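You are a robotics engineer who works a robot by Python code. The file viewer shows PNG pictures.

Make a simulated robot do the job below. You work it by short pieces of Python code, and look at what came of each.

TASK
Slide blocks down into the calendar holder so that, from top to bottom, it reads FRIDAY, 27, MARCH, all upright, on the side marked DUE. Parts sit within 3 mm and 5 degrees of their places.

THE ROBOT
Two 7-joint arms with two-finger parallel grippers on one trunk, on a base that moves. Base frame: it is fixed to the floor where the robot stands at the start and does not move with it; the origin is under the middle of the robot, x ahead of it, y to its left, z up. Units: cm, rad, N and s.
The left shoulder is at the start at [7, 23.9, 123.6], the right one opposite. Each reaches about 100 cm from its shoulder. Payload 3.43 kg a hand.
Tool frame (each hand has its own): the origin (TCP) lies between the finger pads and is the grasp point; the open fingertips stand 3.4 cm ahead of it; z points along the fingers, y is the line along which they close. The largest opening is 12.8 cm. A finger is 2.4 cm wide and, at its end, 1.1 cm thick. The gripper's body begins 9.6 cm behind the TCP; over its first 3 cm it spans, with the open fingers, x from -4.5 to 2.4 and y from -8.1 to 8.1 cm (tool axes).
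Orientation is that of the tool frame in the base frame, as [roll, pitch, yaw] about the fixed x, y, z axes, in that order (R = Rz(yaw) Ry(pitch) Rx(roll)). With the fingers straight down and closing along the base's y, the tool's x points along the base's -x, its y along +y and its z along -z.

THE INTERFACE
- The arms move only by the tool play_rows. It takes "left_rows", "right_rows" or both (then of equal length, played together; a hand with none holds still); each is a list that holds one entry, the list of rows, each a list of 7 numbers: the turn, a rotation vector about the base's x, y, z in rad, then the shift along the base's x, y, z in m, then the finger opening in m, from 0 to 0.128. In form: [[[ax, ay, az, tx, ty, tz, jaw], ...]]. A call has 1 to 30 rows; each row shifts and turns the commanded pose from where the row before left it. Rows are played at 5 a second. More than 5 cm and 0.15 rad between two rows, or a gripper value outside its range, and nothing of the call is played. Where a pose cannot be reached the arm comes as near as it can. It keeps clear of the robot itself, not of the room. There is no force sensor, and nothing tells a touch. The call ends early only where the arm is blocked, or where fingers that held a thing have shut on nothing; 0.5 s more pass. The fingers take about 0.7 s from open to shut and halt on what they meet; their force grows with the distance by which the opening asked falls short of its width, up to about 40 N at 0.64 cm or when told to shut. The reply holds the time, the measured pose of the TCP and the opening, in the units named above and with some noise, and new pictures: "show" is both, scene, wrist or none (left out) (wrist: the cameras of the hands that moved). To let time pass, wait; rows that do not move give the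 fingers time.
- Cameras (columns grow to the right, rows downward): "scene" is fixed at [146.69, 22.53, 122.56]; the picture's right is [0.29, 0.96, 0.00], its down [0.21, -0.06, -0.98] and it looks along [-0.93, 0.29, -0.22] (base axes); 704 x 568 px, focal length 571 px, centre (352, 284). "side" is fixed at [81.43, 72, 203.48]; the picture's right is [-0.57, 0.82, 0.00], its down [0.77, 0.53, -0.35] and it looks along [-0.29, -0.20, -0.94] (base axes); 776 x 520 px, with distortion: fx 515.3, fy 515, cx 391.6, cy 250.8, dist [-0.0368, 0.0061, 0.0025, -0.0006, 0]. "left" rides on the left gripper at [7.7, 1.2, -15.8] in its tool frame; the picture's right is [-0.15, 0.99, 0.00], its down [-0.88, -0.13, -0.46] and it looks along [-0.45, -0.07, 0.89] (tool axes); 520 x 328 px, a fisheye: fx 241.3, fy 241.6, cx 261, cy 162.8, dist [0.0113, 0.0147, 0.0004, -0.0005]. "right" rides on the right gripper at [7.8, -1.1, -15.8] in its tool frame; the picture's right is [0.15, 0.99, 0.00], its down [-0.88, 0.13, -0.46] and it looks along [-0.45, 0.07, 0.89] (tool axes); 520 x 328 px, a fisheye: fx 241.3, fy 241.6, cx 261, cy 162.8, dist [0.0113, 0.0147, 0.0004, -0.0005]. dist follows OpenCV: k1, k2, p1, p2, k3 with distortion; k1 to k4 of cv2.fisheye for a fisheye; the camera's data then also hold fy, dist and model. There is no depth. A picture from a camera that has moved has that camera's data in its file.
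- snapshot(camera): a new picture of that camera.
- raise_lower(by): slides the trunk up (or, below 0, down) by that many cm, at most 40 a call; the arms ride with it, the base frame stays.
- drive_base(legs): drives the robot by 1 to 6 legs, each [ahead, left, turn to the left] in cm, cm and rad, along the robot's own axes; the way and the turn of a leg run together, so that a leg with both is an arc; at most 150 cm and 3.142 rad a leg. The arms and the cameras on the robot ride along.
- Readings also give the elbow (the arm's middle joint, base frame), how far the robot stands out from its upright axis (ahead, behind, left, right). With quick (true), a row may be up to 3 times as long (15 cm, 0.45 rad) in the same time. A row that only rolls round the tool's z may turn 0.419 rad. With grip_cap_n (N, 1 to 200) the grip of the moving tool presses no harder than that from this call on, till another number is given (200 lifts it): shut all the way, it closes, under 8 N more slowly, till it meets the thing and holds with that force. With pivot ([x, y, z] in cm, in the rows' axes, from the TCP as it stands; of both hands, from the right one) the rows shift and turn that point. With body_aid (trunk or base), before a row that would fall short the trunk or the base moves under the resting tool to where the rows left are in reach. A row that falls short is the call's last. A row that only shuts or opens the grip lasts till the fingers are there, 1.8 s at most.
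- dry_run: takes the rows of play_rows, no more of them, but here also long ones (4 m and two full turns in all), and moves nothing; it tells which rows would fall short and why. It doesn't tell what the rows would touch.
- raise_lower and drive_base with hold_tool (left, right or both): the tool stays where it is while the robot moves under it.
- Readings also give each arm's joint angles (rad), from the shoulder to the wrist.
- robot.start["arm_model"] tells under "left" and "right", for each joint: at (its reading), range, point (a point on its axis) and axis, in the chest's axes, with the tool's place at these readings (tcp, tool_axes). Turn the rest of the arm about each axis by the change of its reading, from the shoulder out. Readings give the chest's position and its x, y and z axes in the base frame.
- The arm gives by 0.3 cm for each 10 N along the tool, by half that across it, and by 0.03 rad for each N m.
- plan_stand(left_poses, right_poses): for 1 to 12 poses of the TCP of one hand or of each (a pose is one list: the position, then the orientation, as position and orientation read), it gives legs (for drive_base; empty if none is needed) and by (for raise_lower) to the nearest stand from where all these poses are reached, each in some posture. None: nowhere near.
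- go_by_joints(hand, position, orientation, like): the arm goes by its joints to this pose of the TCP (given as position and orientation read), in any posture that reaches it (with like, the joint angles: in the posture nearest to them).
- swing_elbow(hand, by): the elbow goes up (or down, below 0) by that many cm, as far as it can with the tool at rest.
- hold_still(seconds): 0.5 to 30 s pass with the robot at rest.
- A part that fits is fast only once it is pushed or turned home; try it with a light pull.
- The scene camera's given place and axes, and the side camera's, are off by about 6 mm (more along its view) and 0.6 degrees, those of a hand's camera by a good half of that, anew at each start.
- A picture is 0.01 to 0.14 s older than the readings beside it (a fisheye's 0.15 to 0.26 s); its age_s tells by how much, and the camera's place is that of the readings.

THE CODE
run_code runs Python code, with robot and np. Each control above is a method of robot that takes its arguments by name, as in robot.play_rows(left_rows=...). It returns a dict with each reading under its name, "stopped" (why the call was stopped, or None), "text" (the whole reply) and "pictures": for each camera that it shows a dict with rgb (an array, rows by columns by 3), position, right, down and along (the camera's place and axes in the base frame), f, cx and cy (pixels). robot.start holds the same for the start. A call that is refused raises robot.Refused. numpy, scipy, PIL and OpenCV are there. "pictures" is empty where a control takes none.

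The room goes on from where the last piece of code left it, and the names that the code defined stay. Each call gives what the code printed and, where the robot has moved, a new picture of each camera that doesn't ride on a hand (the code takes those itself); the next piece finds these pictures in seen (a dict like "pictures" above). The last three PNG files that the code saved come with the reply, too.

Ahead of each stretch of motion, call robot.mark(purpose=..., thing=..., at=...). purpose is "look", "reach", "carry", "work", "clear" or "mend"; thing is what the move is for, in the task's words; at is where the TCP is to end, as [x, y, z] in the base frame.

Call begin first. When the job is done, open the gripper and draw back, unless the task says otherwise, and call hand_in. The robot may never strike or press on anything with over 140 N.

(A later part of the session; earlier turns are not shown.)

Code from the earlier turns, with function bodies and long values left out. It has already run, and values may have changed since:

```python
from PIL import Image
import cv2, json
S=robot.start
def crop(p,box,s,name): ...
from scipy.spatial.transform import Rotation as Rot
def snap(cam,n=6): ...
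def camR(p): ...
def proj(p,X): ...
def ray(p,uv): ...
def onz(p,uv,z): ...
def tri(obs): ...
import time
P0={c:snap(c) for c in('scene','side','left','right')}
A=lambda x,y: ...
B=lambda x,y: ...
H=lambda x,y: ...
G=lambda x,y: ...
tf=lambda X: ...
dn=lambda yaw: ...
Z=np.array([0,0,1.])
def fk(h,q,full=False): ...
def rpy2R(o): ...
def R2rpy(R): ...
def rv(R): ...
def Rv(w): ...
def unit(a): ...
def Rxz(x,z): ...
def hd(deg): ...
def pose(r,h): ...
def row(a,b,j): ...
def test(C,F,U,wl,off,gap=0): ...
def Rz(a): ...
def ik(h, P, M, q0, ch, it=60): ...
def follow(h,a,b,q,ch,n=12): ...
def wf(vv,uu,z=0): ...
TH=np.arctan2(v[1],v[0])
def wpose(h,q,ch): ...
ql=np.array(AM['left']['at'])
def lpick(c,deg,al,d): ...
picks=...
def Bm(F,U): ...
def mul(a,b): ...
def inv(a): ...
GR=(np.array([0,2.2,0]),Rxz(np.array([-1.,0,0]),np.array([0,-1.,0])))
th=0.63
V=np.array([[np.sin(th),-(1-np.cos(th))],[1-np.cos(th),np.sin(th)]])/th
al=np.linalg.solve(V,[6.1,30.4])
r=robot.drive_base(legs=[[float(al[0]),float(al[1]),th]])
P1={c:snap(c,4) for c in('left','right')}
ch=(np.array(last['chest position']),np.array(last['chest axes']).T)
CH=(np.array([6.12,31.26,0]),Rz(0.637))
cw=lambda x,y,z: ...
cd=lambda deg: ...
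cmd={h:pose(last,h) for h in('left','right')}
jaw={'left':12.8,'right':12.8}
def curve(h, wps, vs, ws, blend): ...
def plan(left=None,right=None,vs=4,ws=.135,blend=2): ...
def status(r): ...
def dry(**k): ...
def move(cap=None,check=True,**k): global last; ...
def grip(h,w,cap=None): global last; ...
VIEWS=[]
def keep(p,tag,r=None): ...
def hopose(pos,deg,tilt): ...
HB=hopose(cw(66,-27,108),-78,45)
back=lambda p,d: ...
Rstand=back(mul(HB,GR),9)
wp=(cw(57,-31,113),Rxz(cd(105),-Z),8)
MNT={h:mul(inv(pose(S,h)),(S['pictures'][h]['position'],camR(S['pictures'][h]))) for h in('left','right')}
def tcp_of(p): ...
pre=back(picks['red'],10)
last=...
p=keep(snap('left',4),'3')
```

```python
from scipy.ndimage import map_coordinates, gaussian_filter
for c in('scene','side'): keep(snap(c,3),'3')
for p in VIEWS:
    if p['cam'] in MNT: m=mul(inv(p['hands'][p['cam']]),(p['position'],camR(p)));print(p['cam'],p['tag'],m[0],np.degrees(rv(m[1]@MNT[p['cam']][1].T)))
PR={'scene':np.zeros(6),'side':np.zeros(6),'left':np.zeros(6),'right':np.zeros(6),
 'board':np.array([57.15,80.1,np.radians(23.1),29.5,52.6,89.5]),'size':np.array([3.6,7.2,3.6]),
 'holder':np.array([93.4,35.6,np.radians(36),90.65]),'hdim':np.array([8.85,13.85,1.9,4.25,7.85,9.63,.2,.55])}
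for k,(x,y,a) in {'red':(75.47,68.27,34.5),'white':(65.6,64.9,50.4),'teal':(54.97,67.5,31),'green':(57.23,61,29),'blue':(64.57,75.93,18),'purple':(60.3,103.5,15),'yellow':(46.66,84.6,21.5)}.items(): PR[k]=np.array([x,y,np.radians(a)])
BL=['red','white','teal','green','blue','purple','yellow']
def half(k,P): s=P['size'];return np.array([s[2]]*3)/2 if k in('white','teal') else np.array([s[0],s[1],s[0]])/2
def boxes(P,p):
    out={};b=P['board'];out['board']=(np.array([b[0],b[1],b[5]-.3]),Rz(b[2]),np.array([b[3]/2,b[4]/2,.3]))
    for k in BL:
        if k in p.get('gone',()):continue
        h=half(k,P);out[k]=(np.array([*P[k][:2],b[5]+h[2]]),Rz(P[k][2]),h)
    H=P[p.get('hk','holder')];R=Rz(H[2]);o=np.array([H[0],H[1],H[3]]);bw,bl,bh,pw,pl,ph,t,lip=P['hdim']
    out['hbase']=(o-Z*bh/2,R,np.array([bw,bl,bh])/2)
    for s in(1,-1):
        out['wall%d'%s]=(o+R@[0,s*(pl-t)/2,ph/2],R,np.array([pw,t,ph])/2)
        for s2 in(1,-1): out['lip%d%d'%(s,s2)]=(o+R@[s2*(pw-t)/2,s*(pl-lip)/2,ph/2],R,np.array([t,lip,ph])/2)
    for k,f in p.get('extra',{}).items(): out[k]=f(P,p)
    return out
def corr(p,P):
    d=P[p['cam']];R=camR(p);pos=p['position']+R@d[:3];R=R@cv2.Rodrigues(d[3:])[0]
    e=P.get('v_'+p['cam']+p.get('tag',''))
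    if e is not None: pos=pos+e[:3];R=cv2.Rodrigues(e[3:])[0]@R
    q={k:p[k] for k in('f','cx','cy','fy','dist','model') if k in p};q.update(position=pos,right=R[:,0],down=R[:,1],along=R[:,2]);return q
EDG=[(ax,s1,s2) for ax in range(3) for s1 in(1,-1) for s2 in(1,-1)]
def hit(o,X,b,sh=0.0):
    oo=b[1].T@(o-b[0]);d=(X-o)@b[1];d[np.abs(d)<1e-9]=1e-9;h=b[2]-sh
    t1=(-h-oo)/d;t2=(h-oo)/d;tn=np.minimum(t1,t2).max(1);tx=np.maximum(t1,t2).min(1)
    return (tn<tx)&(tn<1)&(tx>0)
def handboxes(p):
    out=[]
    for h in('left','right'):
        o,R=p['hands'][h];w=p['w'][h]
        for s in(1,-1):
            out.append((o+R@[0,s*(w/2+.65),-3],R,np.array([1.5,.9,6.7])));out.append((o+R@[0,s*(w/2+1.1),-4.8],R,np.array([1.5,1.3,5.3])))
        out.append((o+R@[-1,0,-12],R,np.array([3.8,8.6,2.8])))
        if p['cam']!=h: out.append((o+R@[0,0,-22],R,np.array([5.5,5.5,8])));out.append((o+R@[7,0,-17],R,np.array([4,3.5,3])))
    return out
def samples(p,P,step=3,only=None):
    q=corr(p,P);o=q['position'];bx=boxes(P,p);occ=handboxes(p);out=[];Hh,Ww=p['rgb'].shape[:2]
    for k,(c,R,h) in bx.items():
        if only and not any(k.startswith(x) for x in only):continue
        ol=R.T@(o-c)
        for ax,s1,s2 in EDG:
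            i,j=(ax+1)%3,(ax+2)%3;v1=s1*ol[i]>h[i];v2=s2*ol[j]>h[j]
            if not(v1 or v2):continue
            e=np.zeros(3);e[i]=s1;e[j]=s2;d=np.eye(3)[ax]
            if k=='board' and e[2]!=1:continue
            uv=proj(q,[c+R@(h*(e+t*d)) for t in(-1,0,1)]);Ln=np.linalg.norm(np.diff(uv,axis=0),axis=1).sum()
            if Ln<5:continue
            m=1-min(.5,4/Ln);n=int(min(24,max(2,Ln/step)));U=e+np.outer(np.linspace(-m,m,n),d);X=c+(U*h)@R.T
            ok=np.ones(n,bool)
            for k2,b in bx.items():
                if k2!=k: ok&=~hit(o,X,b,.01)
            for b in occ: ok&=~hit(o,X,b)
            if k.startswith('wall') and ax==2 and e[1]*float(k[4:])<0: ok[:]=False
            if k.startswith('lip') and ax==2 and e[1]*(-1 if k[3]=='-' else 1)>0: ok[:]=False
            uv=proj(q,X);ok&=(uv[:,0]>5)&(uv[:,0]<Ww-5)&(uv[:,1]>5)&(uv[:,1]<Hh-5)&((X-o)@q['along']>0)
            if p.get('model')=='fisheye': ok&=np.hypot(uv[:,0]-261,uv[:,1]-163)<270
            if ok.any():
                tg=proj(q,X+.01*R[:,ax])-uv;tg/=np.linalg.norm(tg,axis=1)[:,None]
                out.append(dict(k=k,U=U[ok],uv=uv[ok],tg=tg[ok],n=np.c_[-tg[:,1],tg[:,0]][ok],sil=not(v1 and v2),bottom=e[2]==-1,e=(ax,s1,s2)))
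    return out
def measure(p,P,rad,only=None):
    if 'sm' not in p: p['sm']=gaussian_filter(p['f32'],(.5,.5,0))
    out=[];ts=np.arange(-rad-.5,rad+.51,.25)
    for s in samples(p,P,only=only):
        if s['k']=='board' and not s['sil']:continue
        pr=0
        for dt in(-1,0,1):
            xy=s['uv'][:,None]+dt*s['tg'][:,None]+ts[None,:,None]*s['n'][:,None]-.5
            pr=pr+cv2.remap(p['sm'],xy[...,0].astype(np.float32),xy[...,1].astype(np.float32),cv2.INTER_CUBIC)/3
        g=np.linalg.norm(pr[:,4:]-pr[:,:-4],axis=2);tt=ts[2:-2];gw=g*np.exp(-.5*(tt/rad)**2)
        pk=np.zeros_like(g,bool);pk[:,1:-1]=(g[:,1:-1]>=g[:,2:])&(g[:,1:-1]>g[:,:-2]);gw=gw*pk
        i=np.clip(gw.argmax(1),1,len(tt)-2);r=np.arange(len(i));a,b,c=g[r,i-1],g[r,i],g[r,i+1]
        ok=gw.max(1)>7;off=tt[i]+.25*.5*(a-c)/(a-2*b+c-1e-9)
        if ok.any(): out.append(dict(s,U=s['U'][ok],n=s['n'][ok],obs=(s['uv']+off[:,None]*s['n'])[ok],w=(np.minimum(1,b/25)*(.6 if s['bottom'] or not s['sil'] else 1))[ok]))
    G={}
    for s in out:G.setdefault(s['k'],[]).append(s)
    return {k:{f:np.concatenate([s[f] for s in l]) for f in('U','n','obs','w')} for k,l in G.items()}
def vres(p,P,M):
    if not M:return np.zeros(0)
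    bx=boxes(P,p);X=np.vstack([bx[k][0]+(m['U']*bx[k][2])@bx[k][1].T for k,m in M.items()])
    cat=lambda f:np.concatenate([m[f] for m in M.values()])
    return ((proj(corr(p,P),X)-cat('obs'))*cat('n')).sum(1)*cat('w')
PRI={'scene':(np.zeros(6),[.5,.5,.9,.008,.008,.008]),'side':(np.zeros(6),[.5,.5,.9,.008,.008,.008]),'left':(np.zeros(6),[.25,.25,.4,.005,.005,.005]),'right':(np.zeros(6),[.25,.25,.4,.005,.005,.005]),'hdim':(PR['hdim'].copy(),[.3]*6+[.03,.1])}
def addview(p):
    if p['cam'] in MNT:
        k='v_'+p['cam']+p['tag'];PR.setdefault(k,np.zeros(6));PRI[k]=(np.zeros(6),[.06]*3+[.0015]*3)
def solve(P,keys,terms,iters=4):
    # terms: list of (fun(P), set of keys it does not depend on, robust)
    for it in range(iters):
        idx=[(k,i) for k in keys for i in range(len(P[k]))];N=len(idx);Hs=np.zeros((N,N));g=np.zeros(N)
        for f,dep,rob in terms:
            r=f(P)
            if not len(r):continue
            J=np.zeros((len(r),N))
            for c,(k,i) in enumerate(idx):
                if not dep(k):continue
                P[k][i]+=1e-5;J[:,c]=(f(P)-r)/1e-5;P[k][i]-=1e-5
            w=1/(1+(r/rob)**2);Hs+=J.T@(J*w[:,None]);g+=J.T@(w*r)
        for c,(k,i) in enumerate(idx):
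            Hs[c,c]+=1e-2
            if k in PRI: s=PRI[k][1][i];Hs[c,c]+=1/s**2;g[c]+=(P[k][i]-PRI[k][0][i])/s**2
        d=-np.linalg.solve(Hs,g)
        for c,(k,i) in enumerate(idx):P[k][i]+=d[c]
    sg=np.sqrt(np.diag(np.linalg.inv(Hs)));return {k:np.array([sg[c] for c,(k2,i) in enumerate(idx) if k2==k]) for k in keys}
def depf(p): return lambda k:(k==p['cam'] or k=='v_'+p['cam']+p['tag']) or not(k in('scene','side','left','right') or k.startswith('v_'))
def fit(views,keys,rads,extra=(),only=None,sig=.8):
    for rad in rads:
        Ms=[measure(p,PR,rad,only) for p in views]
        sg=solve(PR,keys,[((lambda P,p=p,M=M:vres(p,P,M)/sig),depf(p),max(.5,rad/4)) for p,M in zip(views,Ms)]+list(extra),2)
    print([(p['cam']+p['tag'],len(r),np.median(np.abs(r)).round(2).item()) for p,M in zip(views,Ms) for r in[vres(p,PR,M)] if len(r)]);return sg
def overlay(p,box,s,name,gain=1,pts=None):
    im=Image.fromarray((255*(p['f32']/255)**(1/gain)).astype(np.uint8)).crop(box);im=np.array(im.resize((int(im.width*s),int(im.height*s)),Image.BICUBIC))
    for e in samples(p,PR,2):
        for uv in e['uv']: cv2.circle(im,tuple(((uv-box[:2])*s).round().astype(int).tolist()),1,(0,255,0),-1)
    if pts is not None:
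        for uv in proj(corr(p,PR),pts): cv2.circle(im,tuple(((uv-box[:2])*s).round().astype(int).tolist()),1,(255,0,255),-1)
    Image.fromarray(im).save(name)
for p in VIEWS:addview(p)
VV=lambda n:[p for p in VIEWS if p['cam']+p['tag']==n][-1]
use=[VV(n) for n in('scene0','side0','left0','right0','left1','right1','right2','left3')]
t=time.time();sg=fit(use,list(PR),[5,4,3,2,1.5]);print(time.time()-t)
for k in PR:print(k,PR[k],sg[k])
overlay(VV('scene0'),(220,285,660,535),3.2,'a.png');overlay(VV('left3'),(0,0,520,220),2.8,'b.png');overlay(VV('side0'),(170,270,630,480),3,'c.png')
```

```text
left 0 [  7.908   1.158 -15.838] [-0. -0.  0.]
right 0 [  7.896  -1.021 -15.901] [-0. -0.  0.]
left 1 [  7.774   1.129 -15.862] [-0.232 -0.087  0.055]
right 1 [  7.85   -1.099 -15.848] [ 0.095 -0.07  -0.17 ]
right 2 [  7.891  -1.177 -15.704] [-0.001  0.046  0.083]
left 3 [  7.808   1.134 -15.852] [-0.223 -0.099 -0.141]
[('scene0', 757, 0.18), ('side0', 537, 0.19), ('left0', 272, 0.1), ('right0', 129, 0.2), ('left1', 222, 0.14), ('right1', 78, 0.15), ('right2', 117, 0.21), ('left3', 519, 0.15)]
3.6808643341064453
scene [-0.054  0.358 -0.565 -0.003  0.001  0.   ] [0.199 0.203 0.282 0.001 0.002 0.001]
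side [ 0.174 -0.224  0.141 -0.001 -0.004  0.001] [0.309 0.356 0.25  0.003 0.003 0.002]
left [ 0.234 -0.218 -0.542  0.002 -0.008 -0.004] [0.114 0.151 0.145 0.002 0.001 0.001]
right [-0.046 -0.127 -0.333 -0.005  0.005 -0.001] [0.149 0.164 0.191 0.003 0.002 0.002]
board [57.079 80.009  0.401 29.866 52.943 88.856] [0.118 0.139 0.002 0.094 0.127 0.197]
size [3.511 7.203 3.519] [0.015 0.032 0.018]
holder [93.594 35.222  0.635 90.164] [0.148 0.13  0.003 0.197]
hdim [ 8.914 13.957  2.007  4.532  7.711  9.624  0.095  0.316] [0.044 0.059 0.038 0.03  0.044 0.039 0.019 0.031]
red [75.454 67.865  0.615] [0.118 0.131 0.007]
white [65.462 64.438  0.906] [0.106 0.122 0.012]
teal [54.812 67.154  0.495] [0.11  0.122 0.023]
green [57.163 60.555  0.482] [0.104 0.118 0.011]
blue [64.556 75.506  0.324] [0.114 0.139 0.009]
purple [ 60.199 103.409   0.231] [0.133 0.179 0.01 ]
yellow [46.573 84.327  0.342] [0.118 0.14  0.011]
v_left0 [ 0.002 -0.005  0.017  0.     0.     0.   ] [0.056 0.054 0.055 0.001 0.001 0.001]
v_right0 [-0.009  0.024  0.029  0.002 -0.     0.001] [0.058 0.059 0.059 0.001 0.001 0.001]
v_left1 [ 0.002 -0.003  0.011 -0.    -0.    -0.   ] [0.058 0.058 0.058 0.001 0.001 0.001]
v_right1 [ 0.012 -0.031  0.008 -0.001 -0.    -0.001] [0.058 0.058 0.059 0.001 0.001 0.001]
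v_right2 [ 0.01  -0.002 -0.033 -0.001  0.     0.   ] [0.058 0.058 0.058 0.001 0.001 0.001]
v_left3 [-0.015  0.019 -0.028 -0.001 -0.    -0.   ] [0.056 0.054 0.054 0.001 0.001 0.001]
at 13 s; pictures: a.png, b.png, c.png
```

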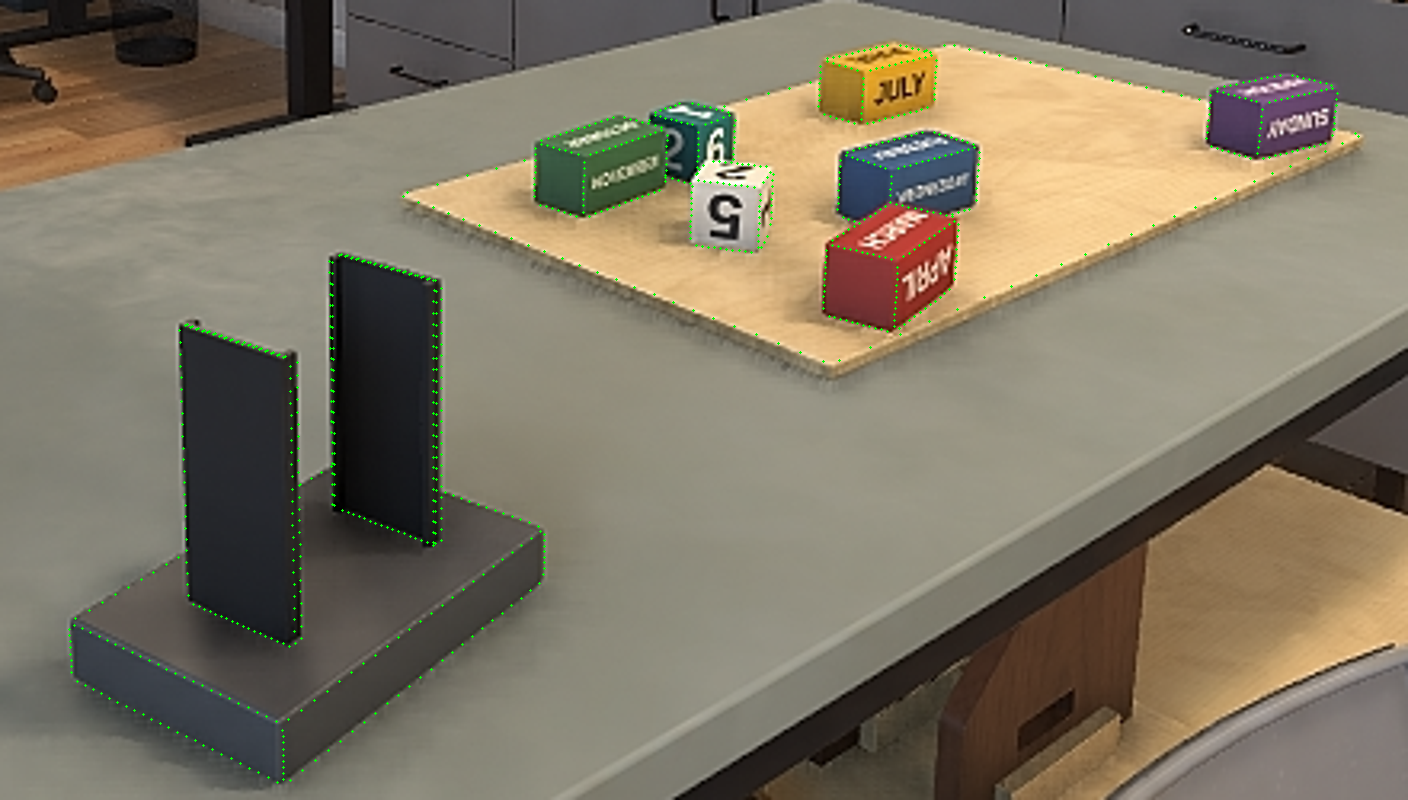

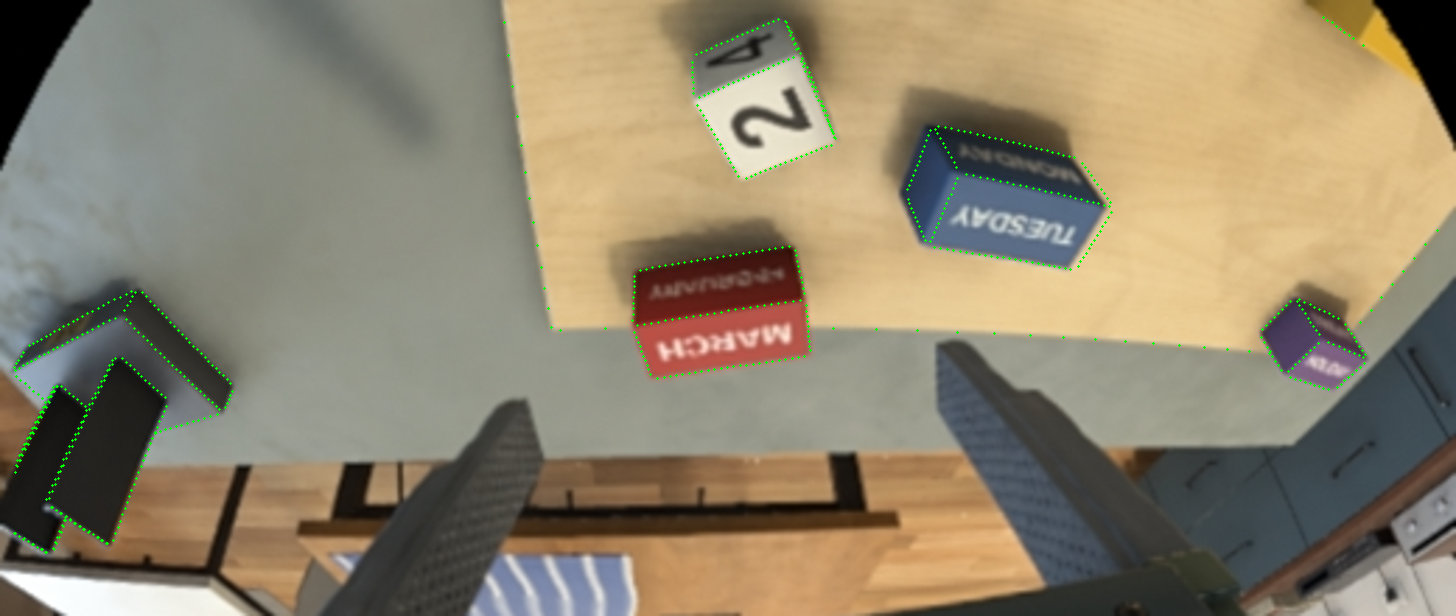

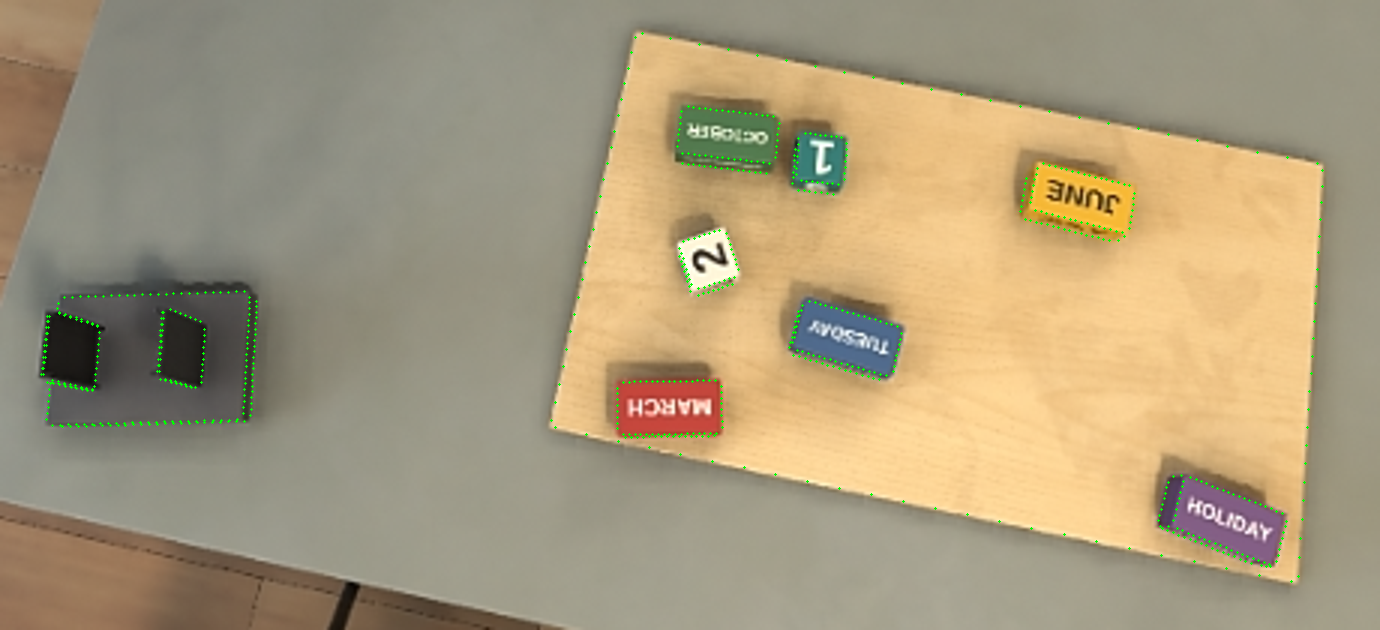

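```python
def fingerpts(p,hands=('left','right'),n=12):
    out=[]
    for h in hands:
        o,R=p['hands'][h];w=p['w'][h]
        for s in(1,-1):
            for y in(w/2,w/2+1.1):
                for x in(-1.2,1.2): out+=[o+R@[x,s*y,z] for z in np.linspace(-6 if y==w/2 else 0,3.4,n*2)]
                out+=[o+R@[x,s*y,3.4] for x in np.linspace(-1.2,1.2,n)]
            for x in(-1.2,1.2):out+=[o+R@[x,s*y,3.4] for y in np.linspace(w/2,w/2+1.1,n//2)]
    return np.array(out)
p=VV('scene3');overlay(p,(250,190,520,330),5.5,'a.png',pts=fingerpts(p,n=6))
p=VV('left3');overlay(p,(130,100,430,240),5,'b.png',1.5,pts=fingerpts(p,['left']))
p=VV('side3');overlay(p,(340,320,460,420),9,'c.png',1.2,pts=fingerpts(p,['left'],6))
```

```text
at 13 s; pictures: a.png, b.png, c.png
```

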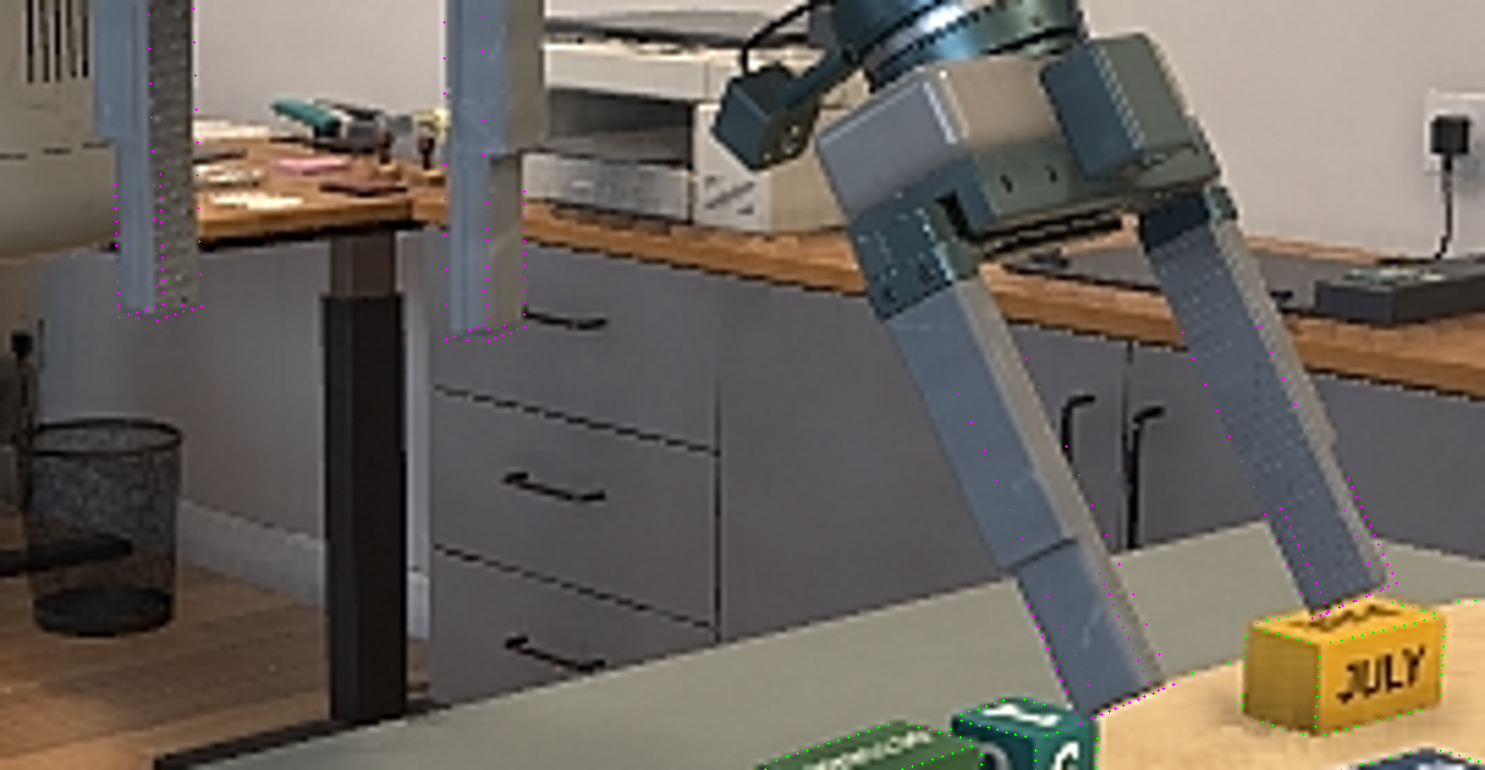

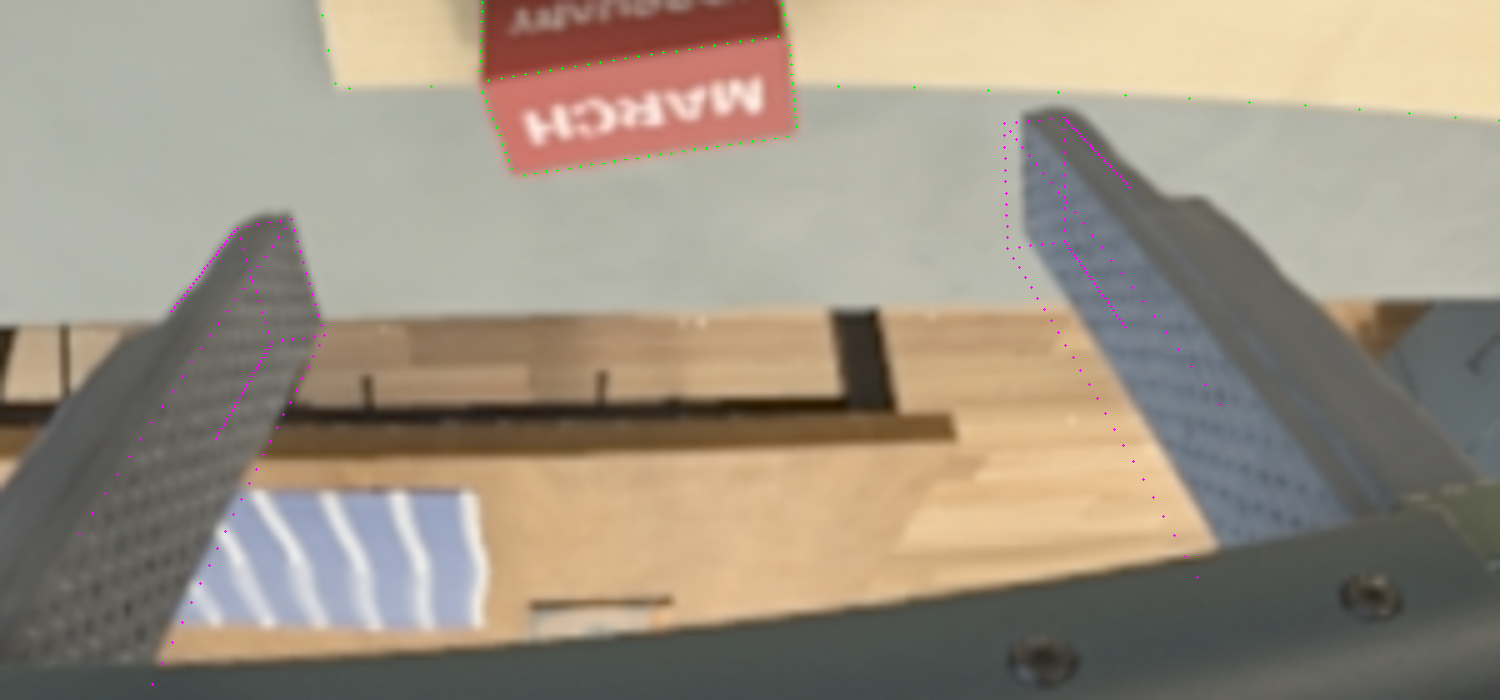

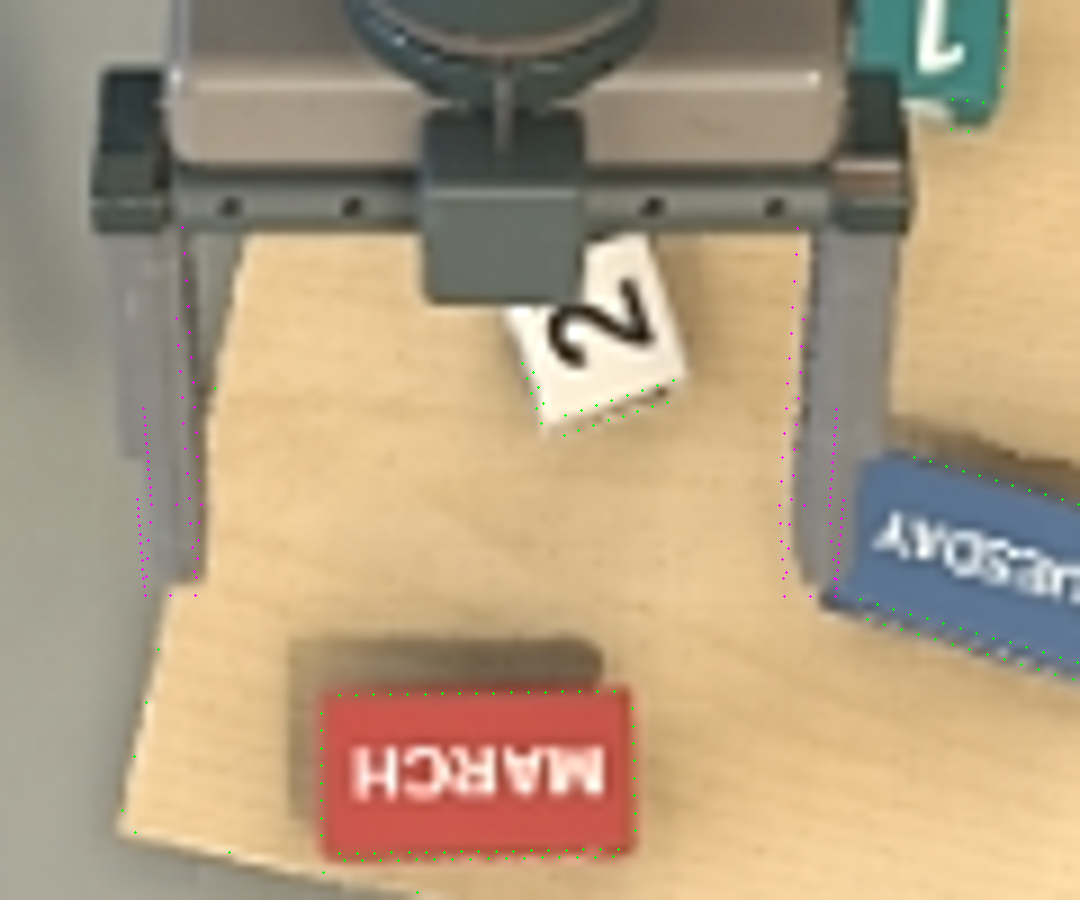

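```python
ph_=np.radians(27.07)
for h,s in(('left',1),('right',-1)):
    R0=np.array([[0,1,0],[-np.cos(ph_),0,-np.sin(ph_)],[-np.sin(ph_),0,np.cos(ph_)]]).T;Q=Rz(s*np.radians(8.37));MNT[h]=(Q@[7.88,0,-15.83],Q@R0)
for p in VIEWS:
    if p['cam'] in MNT: t=tcp_of(p);hh=p['hands'][p['cam']];print(p['cam'],p['tag'],t[0],t[0]-hh[0],np.degrees(rv(t[1]@hh[1].T)))
p=keep(snap('right',4),'3');addview(p);print(tcp_of(p)[0])
PR['fing']=np.array([1.15,1.1,3.4,0.]);PRI['fing']=(np.array([1.17,1.1,3.4,0.]),[.05,.05,.03,.02])
def hand_at(h,tag,P):
    c=[p for p in VIEWS if p['cam']==h and p['tag']==tag]
    if not c:return None
    c=c[-1]
    if 'tcp' not in c:c['tcp']=tcp_of(c)
    e=P['v_'+h+tag];Q=cv2.Rodrigues(e[3:])[0];o,R=c['tcp'];return c['position']+e[:3]+Q@(o-c['position']),Q@R
def addfingers(p):
    p.setdefault('extra',{})
    for h in('left','right'):
        if hand_at(h,p['tag'],PR) is None:continue
        for s in(1,-1):
            def f(P,p,h=h,s=s):
                o,R=hand_at(h,p['tag'],P);a,b,c,d=P['fing'];z0=-4 if p['cam']==h else 0.3
                return (o+R@[0,s*(p['w'][h]/2+d+b/2),(c+z0)/2],R,np.array([a,b/2,(c-z0)/2]))
            p['extra']['f%s%s'%(h[0],'+' if s>0 else '-')]=f
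def samples(p,P,step=3,only=None):
    q=corr(p,P);o=q['position'];bx=boxes(P,p);occ=handboxes(p);out=[];Hh,Ww=p['rgb'].shape[:2]
    for k,(c,R,h) in bx.items():
        if only and not any(k.startswith(x) for x in only):continue
        if any(k.startswith(x) for x in p.get('skip',())):continue
        ol=R.T@(o-c);fing=k[0]=='f'
        for ax,s1,s2 in EDG:
            i,j=(ax+1)%3,(ax+2)%3;v1=s1*ol[i]>h[i];v2=s2*ol[j]>h[j]
            if not(v1 or v2):continue
            e=np.zeros(3);e[i]=s1;e[j]=s2;d=np.eye(3)[ax]
            if k=='board' and e[2]!=1:continue
            if fing and (e[2]==-1 or (v1 and v2)):continue
            if fing and p['cam'][0]==k[1] and p['cam'] in MNT and e[1]==(1 if k[2]=='+' else -1):continue
            post=k.startswith('wall') or k.startswith('lip')
            if post and v1 and v2:continue
            uv=proj(q,[c+R@(h*(e+t*d)) for t in(-1,0,1)]);Ln=np.linalg.norm(np.diff(uv,axis=0),axis=1).sum()
            if Ln<5:continue
            m=1-min(.5,4/Ln);n=int(min(24,max(2,Ln/step)));U=e+np.outer(np.linspace(-m,m,n),d);X=c+(U*h)@R.T
            ok=np.ones(n,bool)
            for k2,b in bx.items():
                if k2!=k: ok&=~hit(o,X,b,.01)
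            for b in occ:
                if not fing or b[2][0]>2: ok&=~hit(o,X,b)
            if post:
                # keep only outline of the whole holder posts
                Xo=X+.03*(R@e);Xf=o+(Xo-o)*3
                for k2,b in bx.items():
                    if k2.startswith('wall') or k2.startswith('lip'): ok&=~hit(o,Xf,b)
            uv=proj(q,X);ok&=(uv[:,0]>5)&(uv[:,0]<Ww-5)&(uv[:,1]>5)&(uv[:,1]<Hh-5)&((X-o)@q['along']>0)
            if p.get('model')=='fisheye': ok&=np.hypot(uv[:,0]-261,uv[:,1]-163)<270
            if ok.any():
                tg=proj(q,X+.01*R[:,ax])-uv;tg/=np.linalg.norm(tg,axis=1)[:,None]
                out.append(dict(k=k,U=U[ok],uv=uv[ok],tg=tg[ok],n=np.c_[-tg[:,1],tg[:,0]][ok],sil=not(v1 and v2),bottom=e[2]==-1,e=(ax,s1,s2)))
    return out
PR['hdim'][3:]=[4.3,7.9,9.62,.22,.6];PRI['hdim']=(PR['hdim'].copy(),[.3]*6+[.03,.1])
for p in VIEWS:addfingers(p)
for n in('scene1','scene3','side1','side3'):VV(n)['skip']=['board','hbase','wall','lip']+BL
VV('side3')['skip']+=['fr'];VV('side0')['skip']=['fl-']
use=[VV(n) for n in('scene0','side0','left0','right0','left1','right1','right2','left3','right3','scene1','scene3','side1','side3')]
t=time.time();sg=fit(use,list(PR),[4,4,3,2,1.5]);print(time.time()-t)
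for k in PR:print(k,PR[k],sg[k])
p=VV('scene3');overlay(p,(250,190,520,330),5.5,'a.png')
p=VV('left3');overlay(p,(130,60,430,240),5,'b.png',1.5)
overlay(VV('scene0'),(230,350,400,540),6,'c.png',1.5)
```

```text
left 0 [ 48.562  53.575 123.178] [-0.118 -0.035  0.008] [-0.163  0.022 -0.008]
right 0 [ 35.663   5.464 118.943] [-0.077  0.144  0.083] [ 0.067 -0.082 -0.011]
left 1 [ 13.286 102.828 123.009] [0.036 0.018 0.039] [ 0.094 -0.011 -0.063]
right 1 [ 31.531  56.641 118.848] [-0.049  0.041  0.038] [ 0.068 -0.138  0.16 ]
right 2 [ 70.271  39.862 112.98 ] [-0.079  0.032 -0.12 ] [ 0.032 -0.071 -0.094]
left 3 [ 70.374  64.755 102.263] [-0.016  0.015  0.033] [ 0.032 -0.072  0.145]
[ 70.318  39.737 112.997]
[('scene0', 751, 0.15), ('side0', 533, 0.18), ('left0', 335, 0.11), ('right0', 204, 0.12), ('left1', 260, 0.17), ('right1', 99, 0.12), ('right2', 187, 0.1), ('left3', 568, 0.11), ('right3', 116, 0.11), ('scene1', 40, 0.37), ('scene3', 68, 0.25), ('side1', 31, 0.37), ('side3', 22, 0.36)]
5.9843080043792725
scene [ 0.065  0.371 -0.626 -0.004 -0.    -0.   ] [0.061 0.088 0.066 0.001 0.001 0.001]
side [ 0.026 -0.363  0.628 -0.004 -0.005  0.002] [0.181 0.189 0.081 0.002 0.002 0.001]
left [ 0.127 -0.055 -0.167  0.002 -0.009 -0.003] [0.023 0.037 0.043 0.002 0.001 0.001]
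right [ 0.356  0.101 -0.481 -0.004  0.001  0.001] [0.028 0.039 0.051 0.002 0.001 0.001]
board [57.437 79.892  0.4   29.742 52.749 88.804] [0.048 0.041 0.001 0.066 0.062 0.047]
size [3.498 7.164 3.512] [0.013 0.026 0.016]
holder [93.747 35.24   0.627 90.113] [0.051 0.032 0.003 0.052]
hdim [ 8.916 13.922  2.006  4.179  7.989  9.559  0.209  0.713] [0.035 0.046 0.036 0.032 0.042 0.029 0.025 0.042]
red [75.733 67.772  0.612] [0.041 0.031 0.007]
white [65.767 64.37   0.904] [0.037 0.03  0.011]
teal [55.126 67.065  0.486] [0.052 0.041 0.024]
green [57.479 60.459  0.483] [0.046 0.036 0.011]
blue [65.    75.156  0.316] [0.039 0.041 0.008]
purple [ 60.553 103.192   0.229] [0.048 0.062 0.009]
yellow [46.952 84.165  0.345] [0.048 0.049 0.01 ]
v_left0 [ 0.025  0.04   0.018  0.001 -0.001  0.   ] [0.052 0.048 0.051 0.001 0.001 0.001]
v_right0 [ 0.005  0.008  0.018  0.001 -0.001 -0.   ] [0.054 0.057 0.057 0.001 0.001 0.001]
v_left1 [ 0.019 -0.027  0.037 -0.001 -0.001 -0.   ] [0.057 0.056 0.057 0.001 0.001 0.001]
v_right1 [ 0.026 -0.005  0.014  0.    -0.    -0.001] [0.05  0.058 0.055 0.001 0.001 0.001]
v_right2 [-0.117 -0.022 -0.028 -0.001  0.003  0.001] [0.049 0.05  0.054 0.001 0.001 0.001]
v_left3 [-0.072 -0.083 -0.049 -0.002  0.001 -0.001] [0.041 0.036 0.04  0.001 0.001 0.001]
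v_right3 [ 0.03   0.007  0.024  0.    -0.001 -0.001] [0.049 0.05  0.056 0.001 0.001 0.001]
fing [1.142 1.072 3.404 0.044] [0.009 0.024 0.028 0.01 ]
at 13 s; pictures: a.png, b.png, c.png
```

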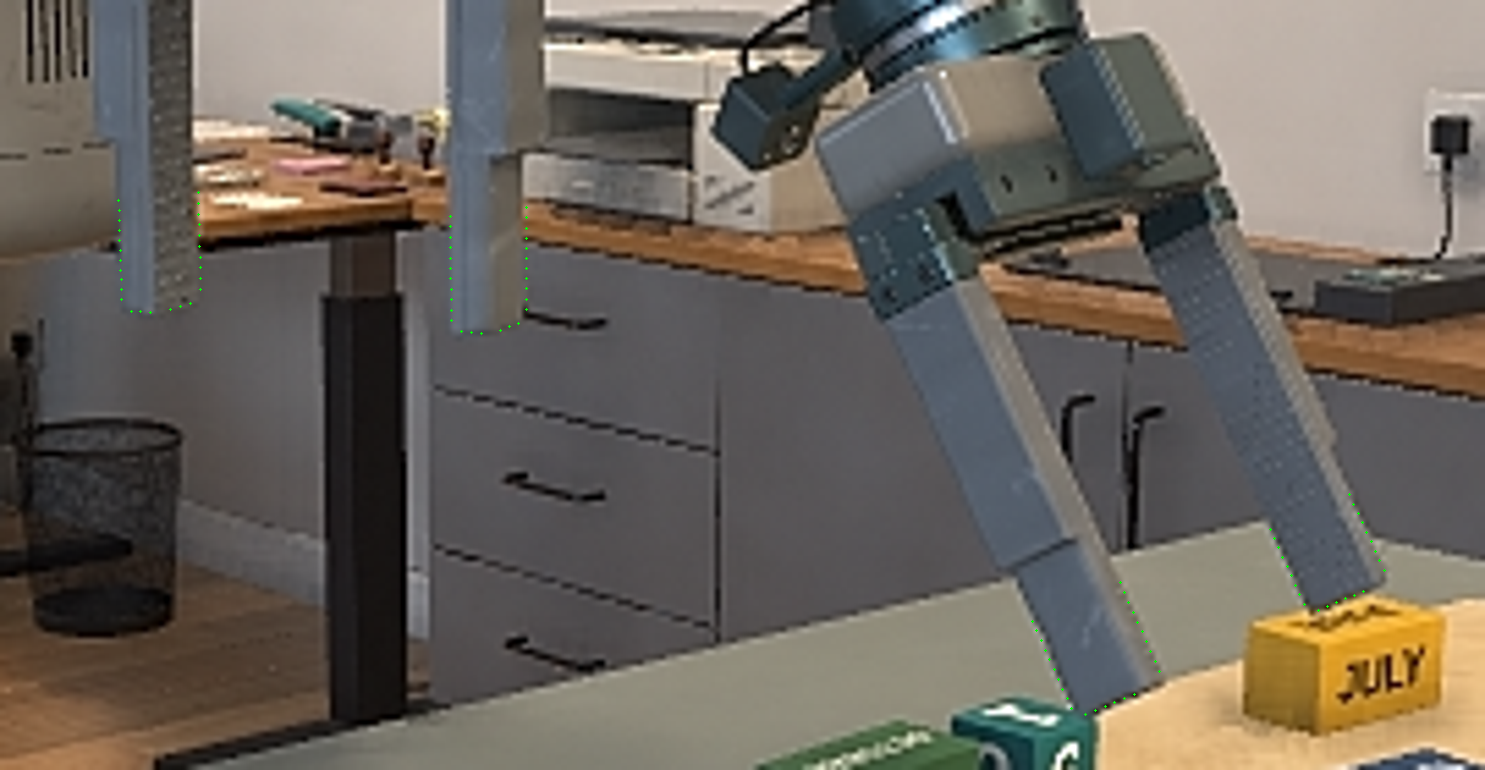

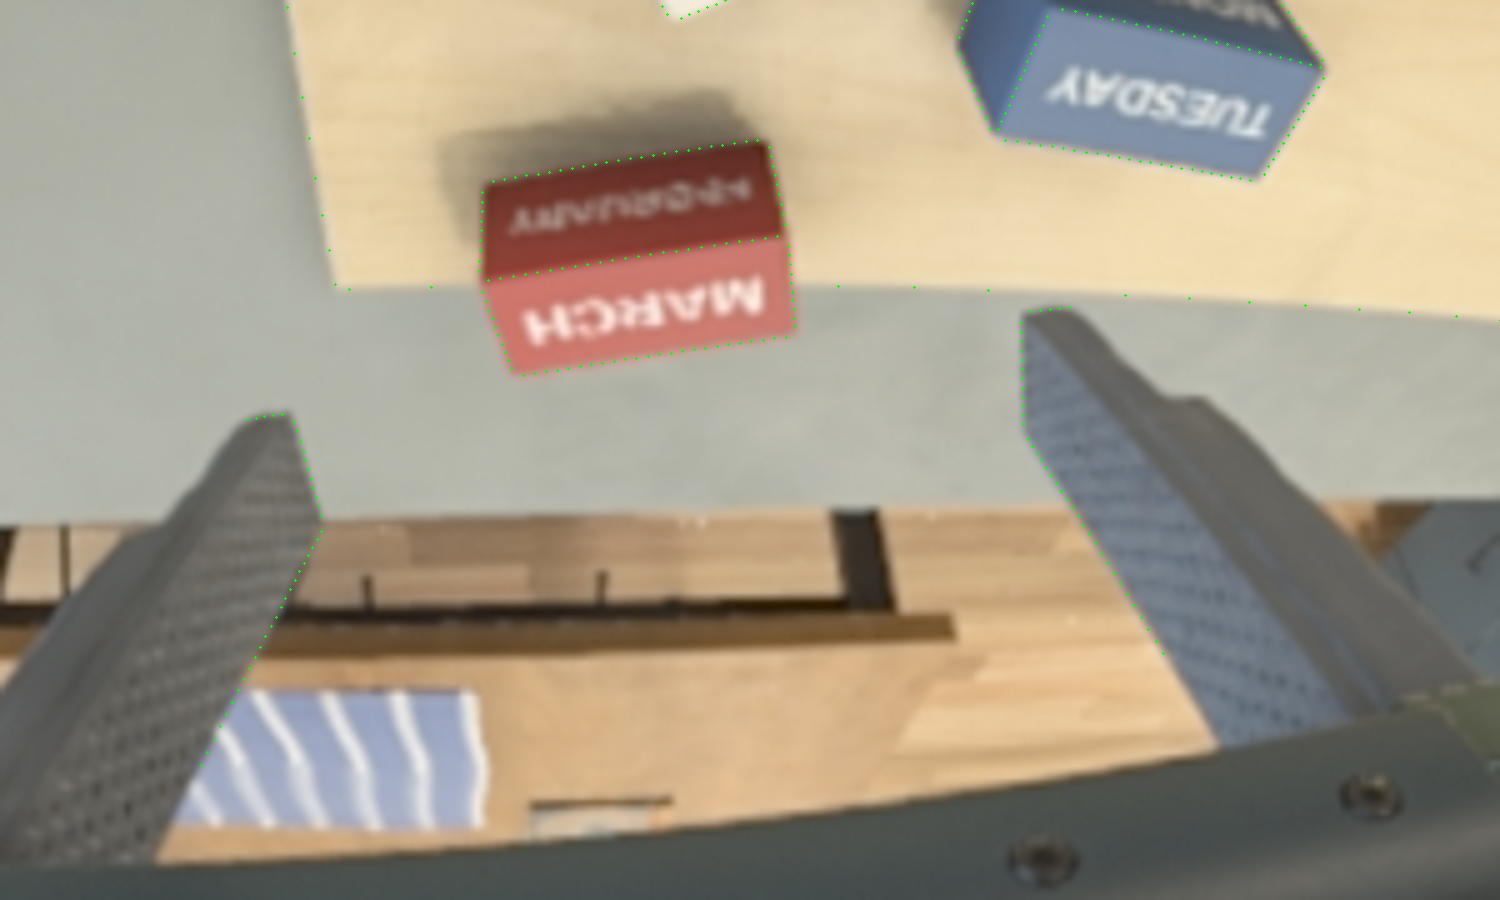

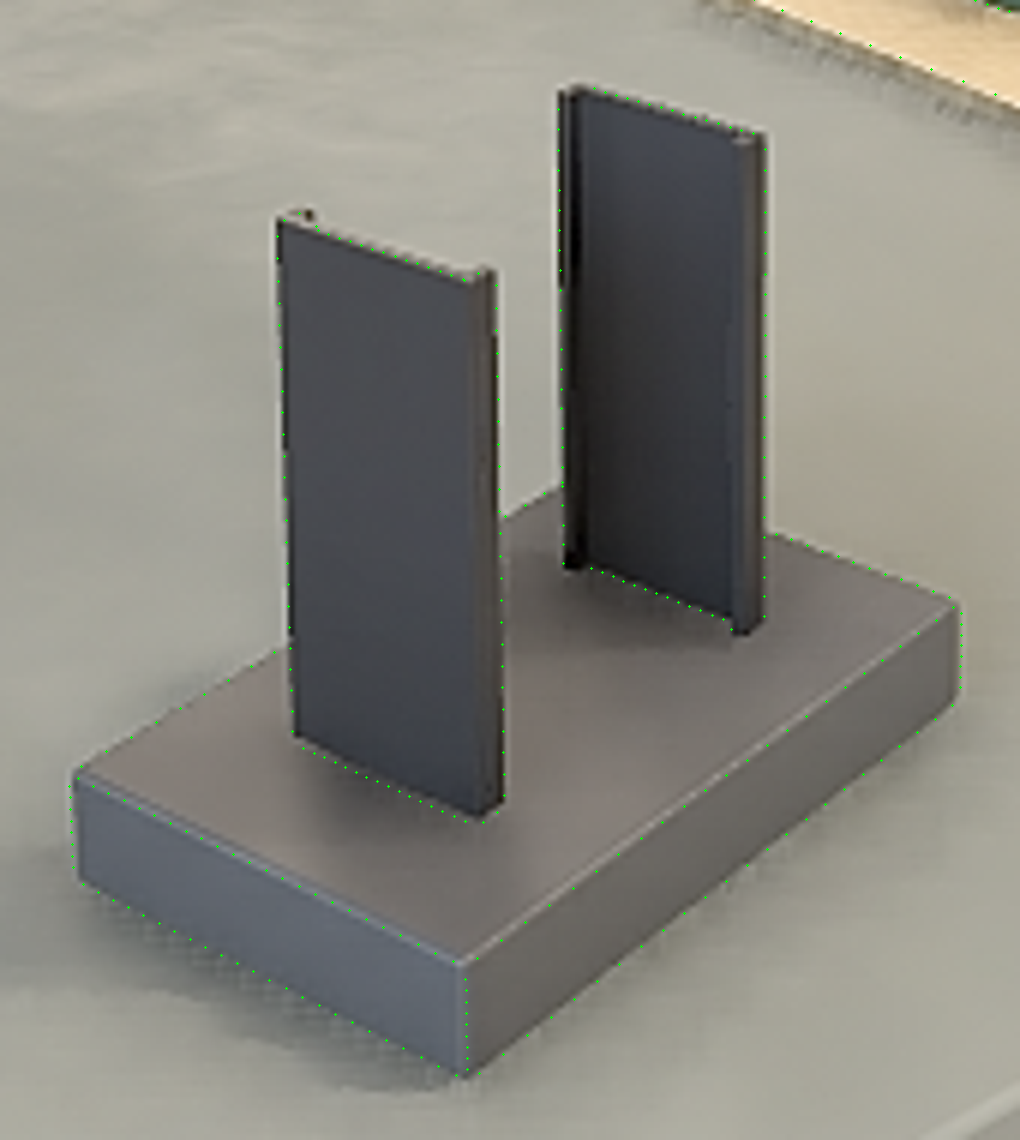

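```python
def hparts(h,P,w):
    o,R=P;sg=1 if h=='left' else -1;L_=[]
    for s in(1,-1): L_+=[('tip',[0,s*(w/2+.55),1.7],[1.2,.55,1.7]),('fing',[0,s*(w/2+.85),-4.8],[1.2,.85,4.8])]
    L_+=[('body',[-1.05,0,-12.5],[3.45,8.3,2.9]),('cam',[7.9,sg*1.15,-17],[2.2,2,2.4]),('wrist',[0,0,-22],[5,5,7])]
    return [(n,(o+R@np.array(c,float),R,np.array(hh,float))) for n,c,hh in L_]
gq=np.array([[i,j,k] for i in np.linspace(-1,1,7) for j in np.linspace(-1,1,7) for k in np.linspace(-1,1,7) if max(abs(i),abs(j),abs(k))==1])
def bdist(a,b):
    def one(a,b):
        X=a[0]+(gq*a[2])@a[1].T;d=np.abs((X-b[0])@b[1])-b[2];return (np.linalg.norm(np.maximum(d,0),axis=1)+np.minimum(d.max(1),0)).min()
    return min(one(a,b),one(b,a))
GONE=[];HELD={}
def clear(**k):
    o,n=plan(**k);env=boxes(PR,{'gone':GONE});env['table']=(wf(30,52,86),Rz(TH),np.array([30,52,2.1]));best={}
    for i in range(n):
        ps={h:(o[h][1][i] if h in o else cmd[h]) for h in cmd};pt={h:hparts(h,ps[h],HELD[h][2] if h in HELD else (o[h][2][i] if h in o else jaw[h])) for h in cmd}
        for h,(g,hh,_) in HELD.items(): pt[h].append(('load',(*mul(ps[h],g),hh)))
        pairs=[(('L'+a,'R'+b),x,y) for a,x in pt['left'] for b,y in pt['right']]+[((h[0].upper()+a,b),x,y) for h in o for a,x in pt[h] for b,y in env.items()]
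        for key,x,y in pairs:
            if np.linalg.norm(x[0]-y[0])-np.linalg.norm(x[2])-np.linalg.norm(y[2])>3:continue
            d=bdist(x,y)
            if d<best.get(key,(3,0))[0]:best[key]=(round(float(d),2),i)
    return n,sorted(best.items(),key=lambda t:t[1])[:9]
def meas(h):
    t=tcp_of(snap(h,1));p=pose(last,h);return ((2*t[0]+p[0])/3,Rv(rv(p[1]@t[1].T)/3)@t[1])
def sync(h):
    m=meas(h);print('sync',h,m[0]-cmd[h][0],np.degrees(rv(m[1]@cmd[h][1].T)));cmd[h]=m
sync('right')
bc=lambda k:np.array([*PR[k][:2],PR['board'][5]+1.755])
pk=lpick(bc('red'),np.degrees(PR['red'][2]),30,2.55);Bred=(bc('red'),Bm(Z,hd(np.degrees(PR['red'][2]))))
kw=dict(left=[(*back(pk,4),9.4),pk],right=[(*Rstand,6)])
print(clear(**kw))
robot.mark(purpose='reach',thing='MARCH block',at=pk[0].tolist())
move(**kw)
def shots(tag,cams=('left','right','scene','side'),n=3):
    ps=[keep(snap(c,n),tag) for c in cams]
    for p in ps:addview(p);p['gone']=list(GONE)
    for p in ps:addfingers(p)
    return ps
ps=shots('4')
for h in cmd:m=tcp_of(VV(h+'4'));print(h,m[0]-cmd[h][0],np.degrees(rv(m[1]@cmd[h][1].T)))
overlay(ps[0],(0,0,520,328),2.8,'a.png');overlay(ps[2],(430,290,570,410),8,'b.png');overlay(ps[1],(0,0,520,328),2.8,'c.png')
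```

```text
sync right [-0.048 -0.534 -0.012] [-0.05  -0.108  0.253]
(16, [(('Ltip', 'board'), (0.42, 15)), (('Ltip', 'red'), (1.07, 9)), (('Ltip', 'table'), (1.12, 15)), (('Lfing', 'red'), (1.13, 15)), (('Lfing', 'blue'), (2.29, 12)), (('Ltip', 'blue'), (2.38, 8))])
t 17.5 stopped None chest z 123.64
left [74.25 66.32 95.55] err [-0.44 -0.72  2.78] [3.98 1.86 1.07] w 9.41 q [1.494, -0.087, -1.686, 1.114, 1.011, -1.333, 1.283] el [35.65, 73.44, 119.87]
right [ 81.28  43.62 116.11] err [0.11 0.06 0.19] [-0.05  0.21 -0.14] w 5.99 q [1.944, 0.764, -2.119, 0.979, -0.41, 1.578, -0.106] el [67.56, 11.82, 133.96]
left [-0.532 -0.624  2.716] [3.998 1.844 1.087]
right [-0.118  0.155  0.091] [-0.043  0.204 -0.157]
at 18 s; pictures: scene, side, a.png, b.png, c.png
```

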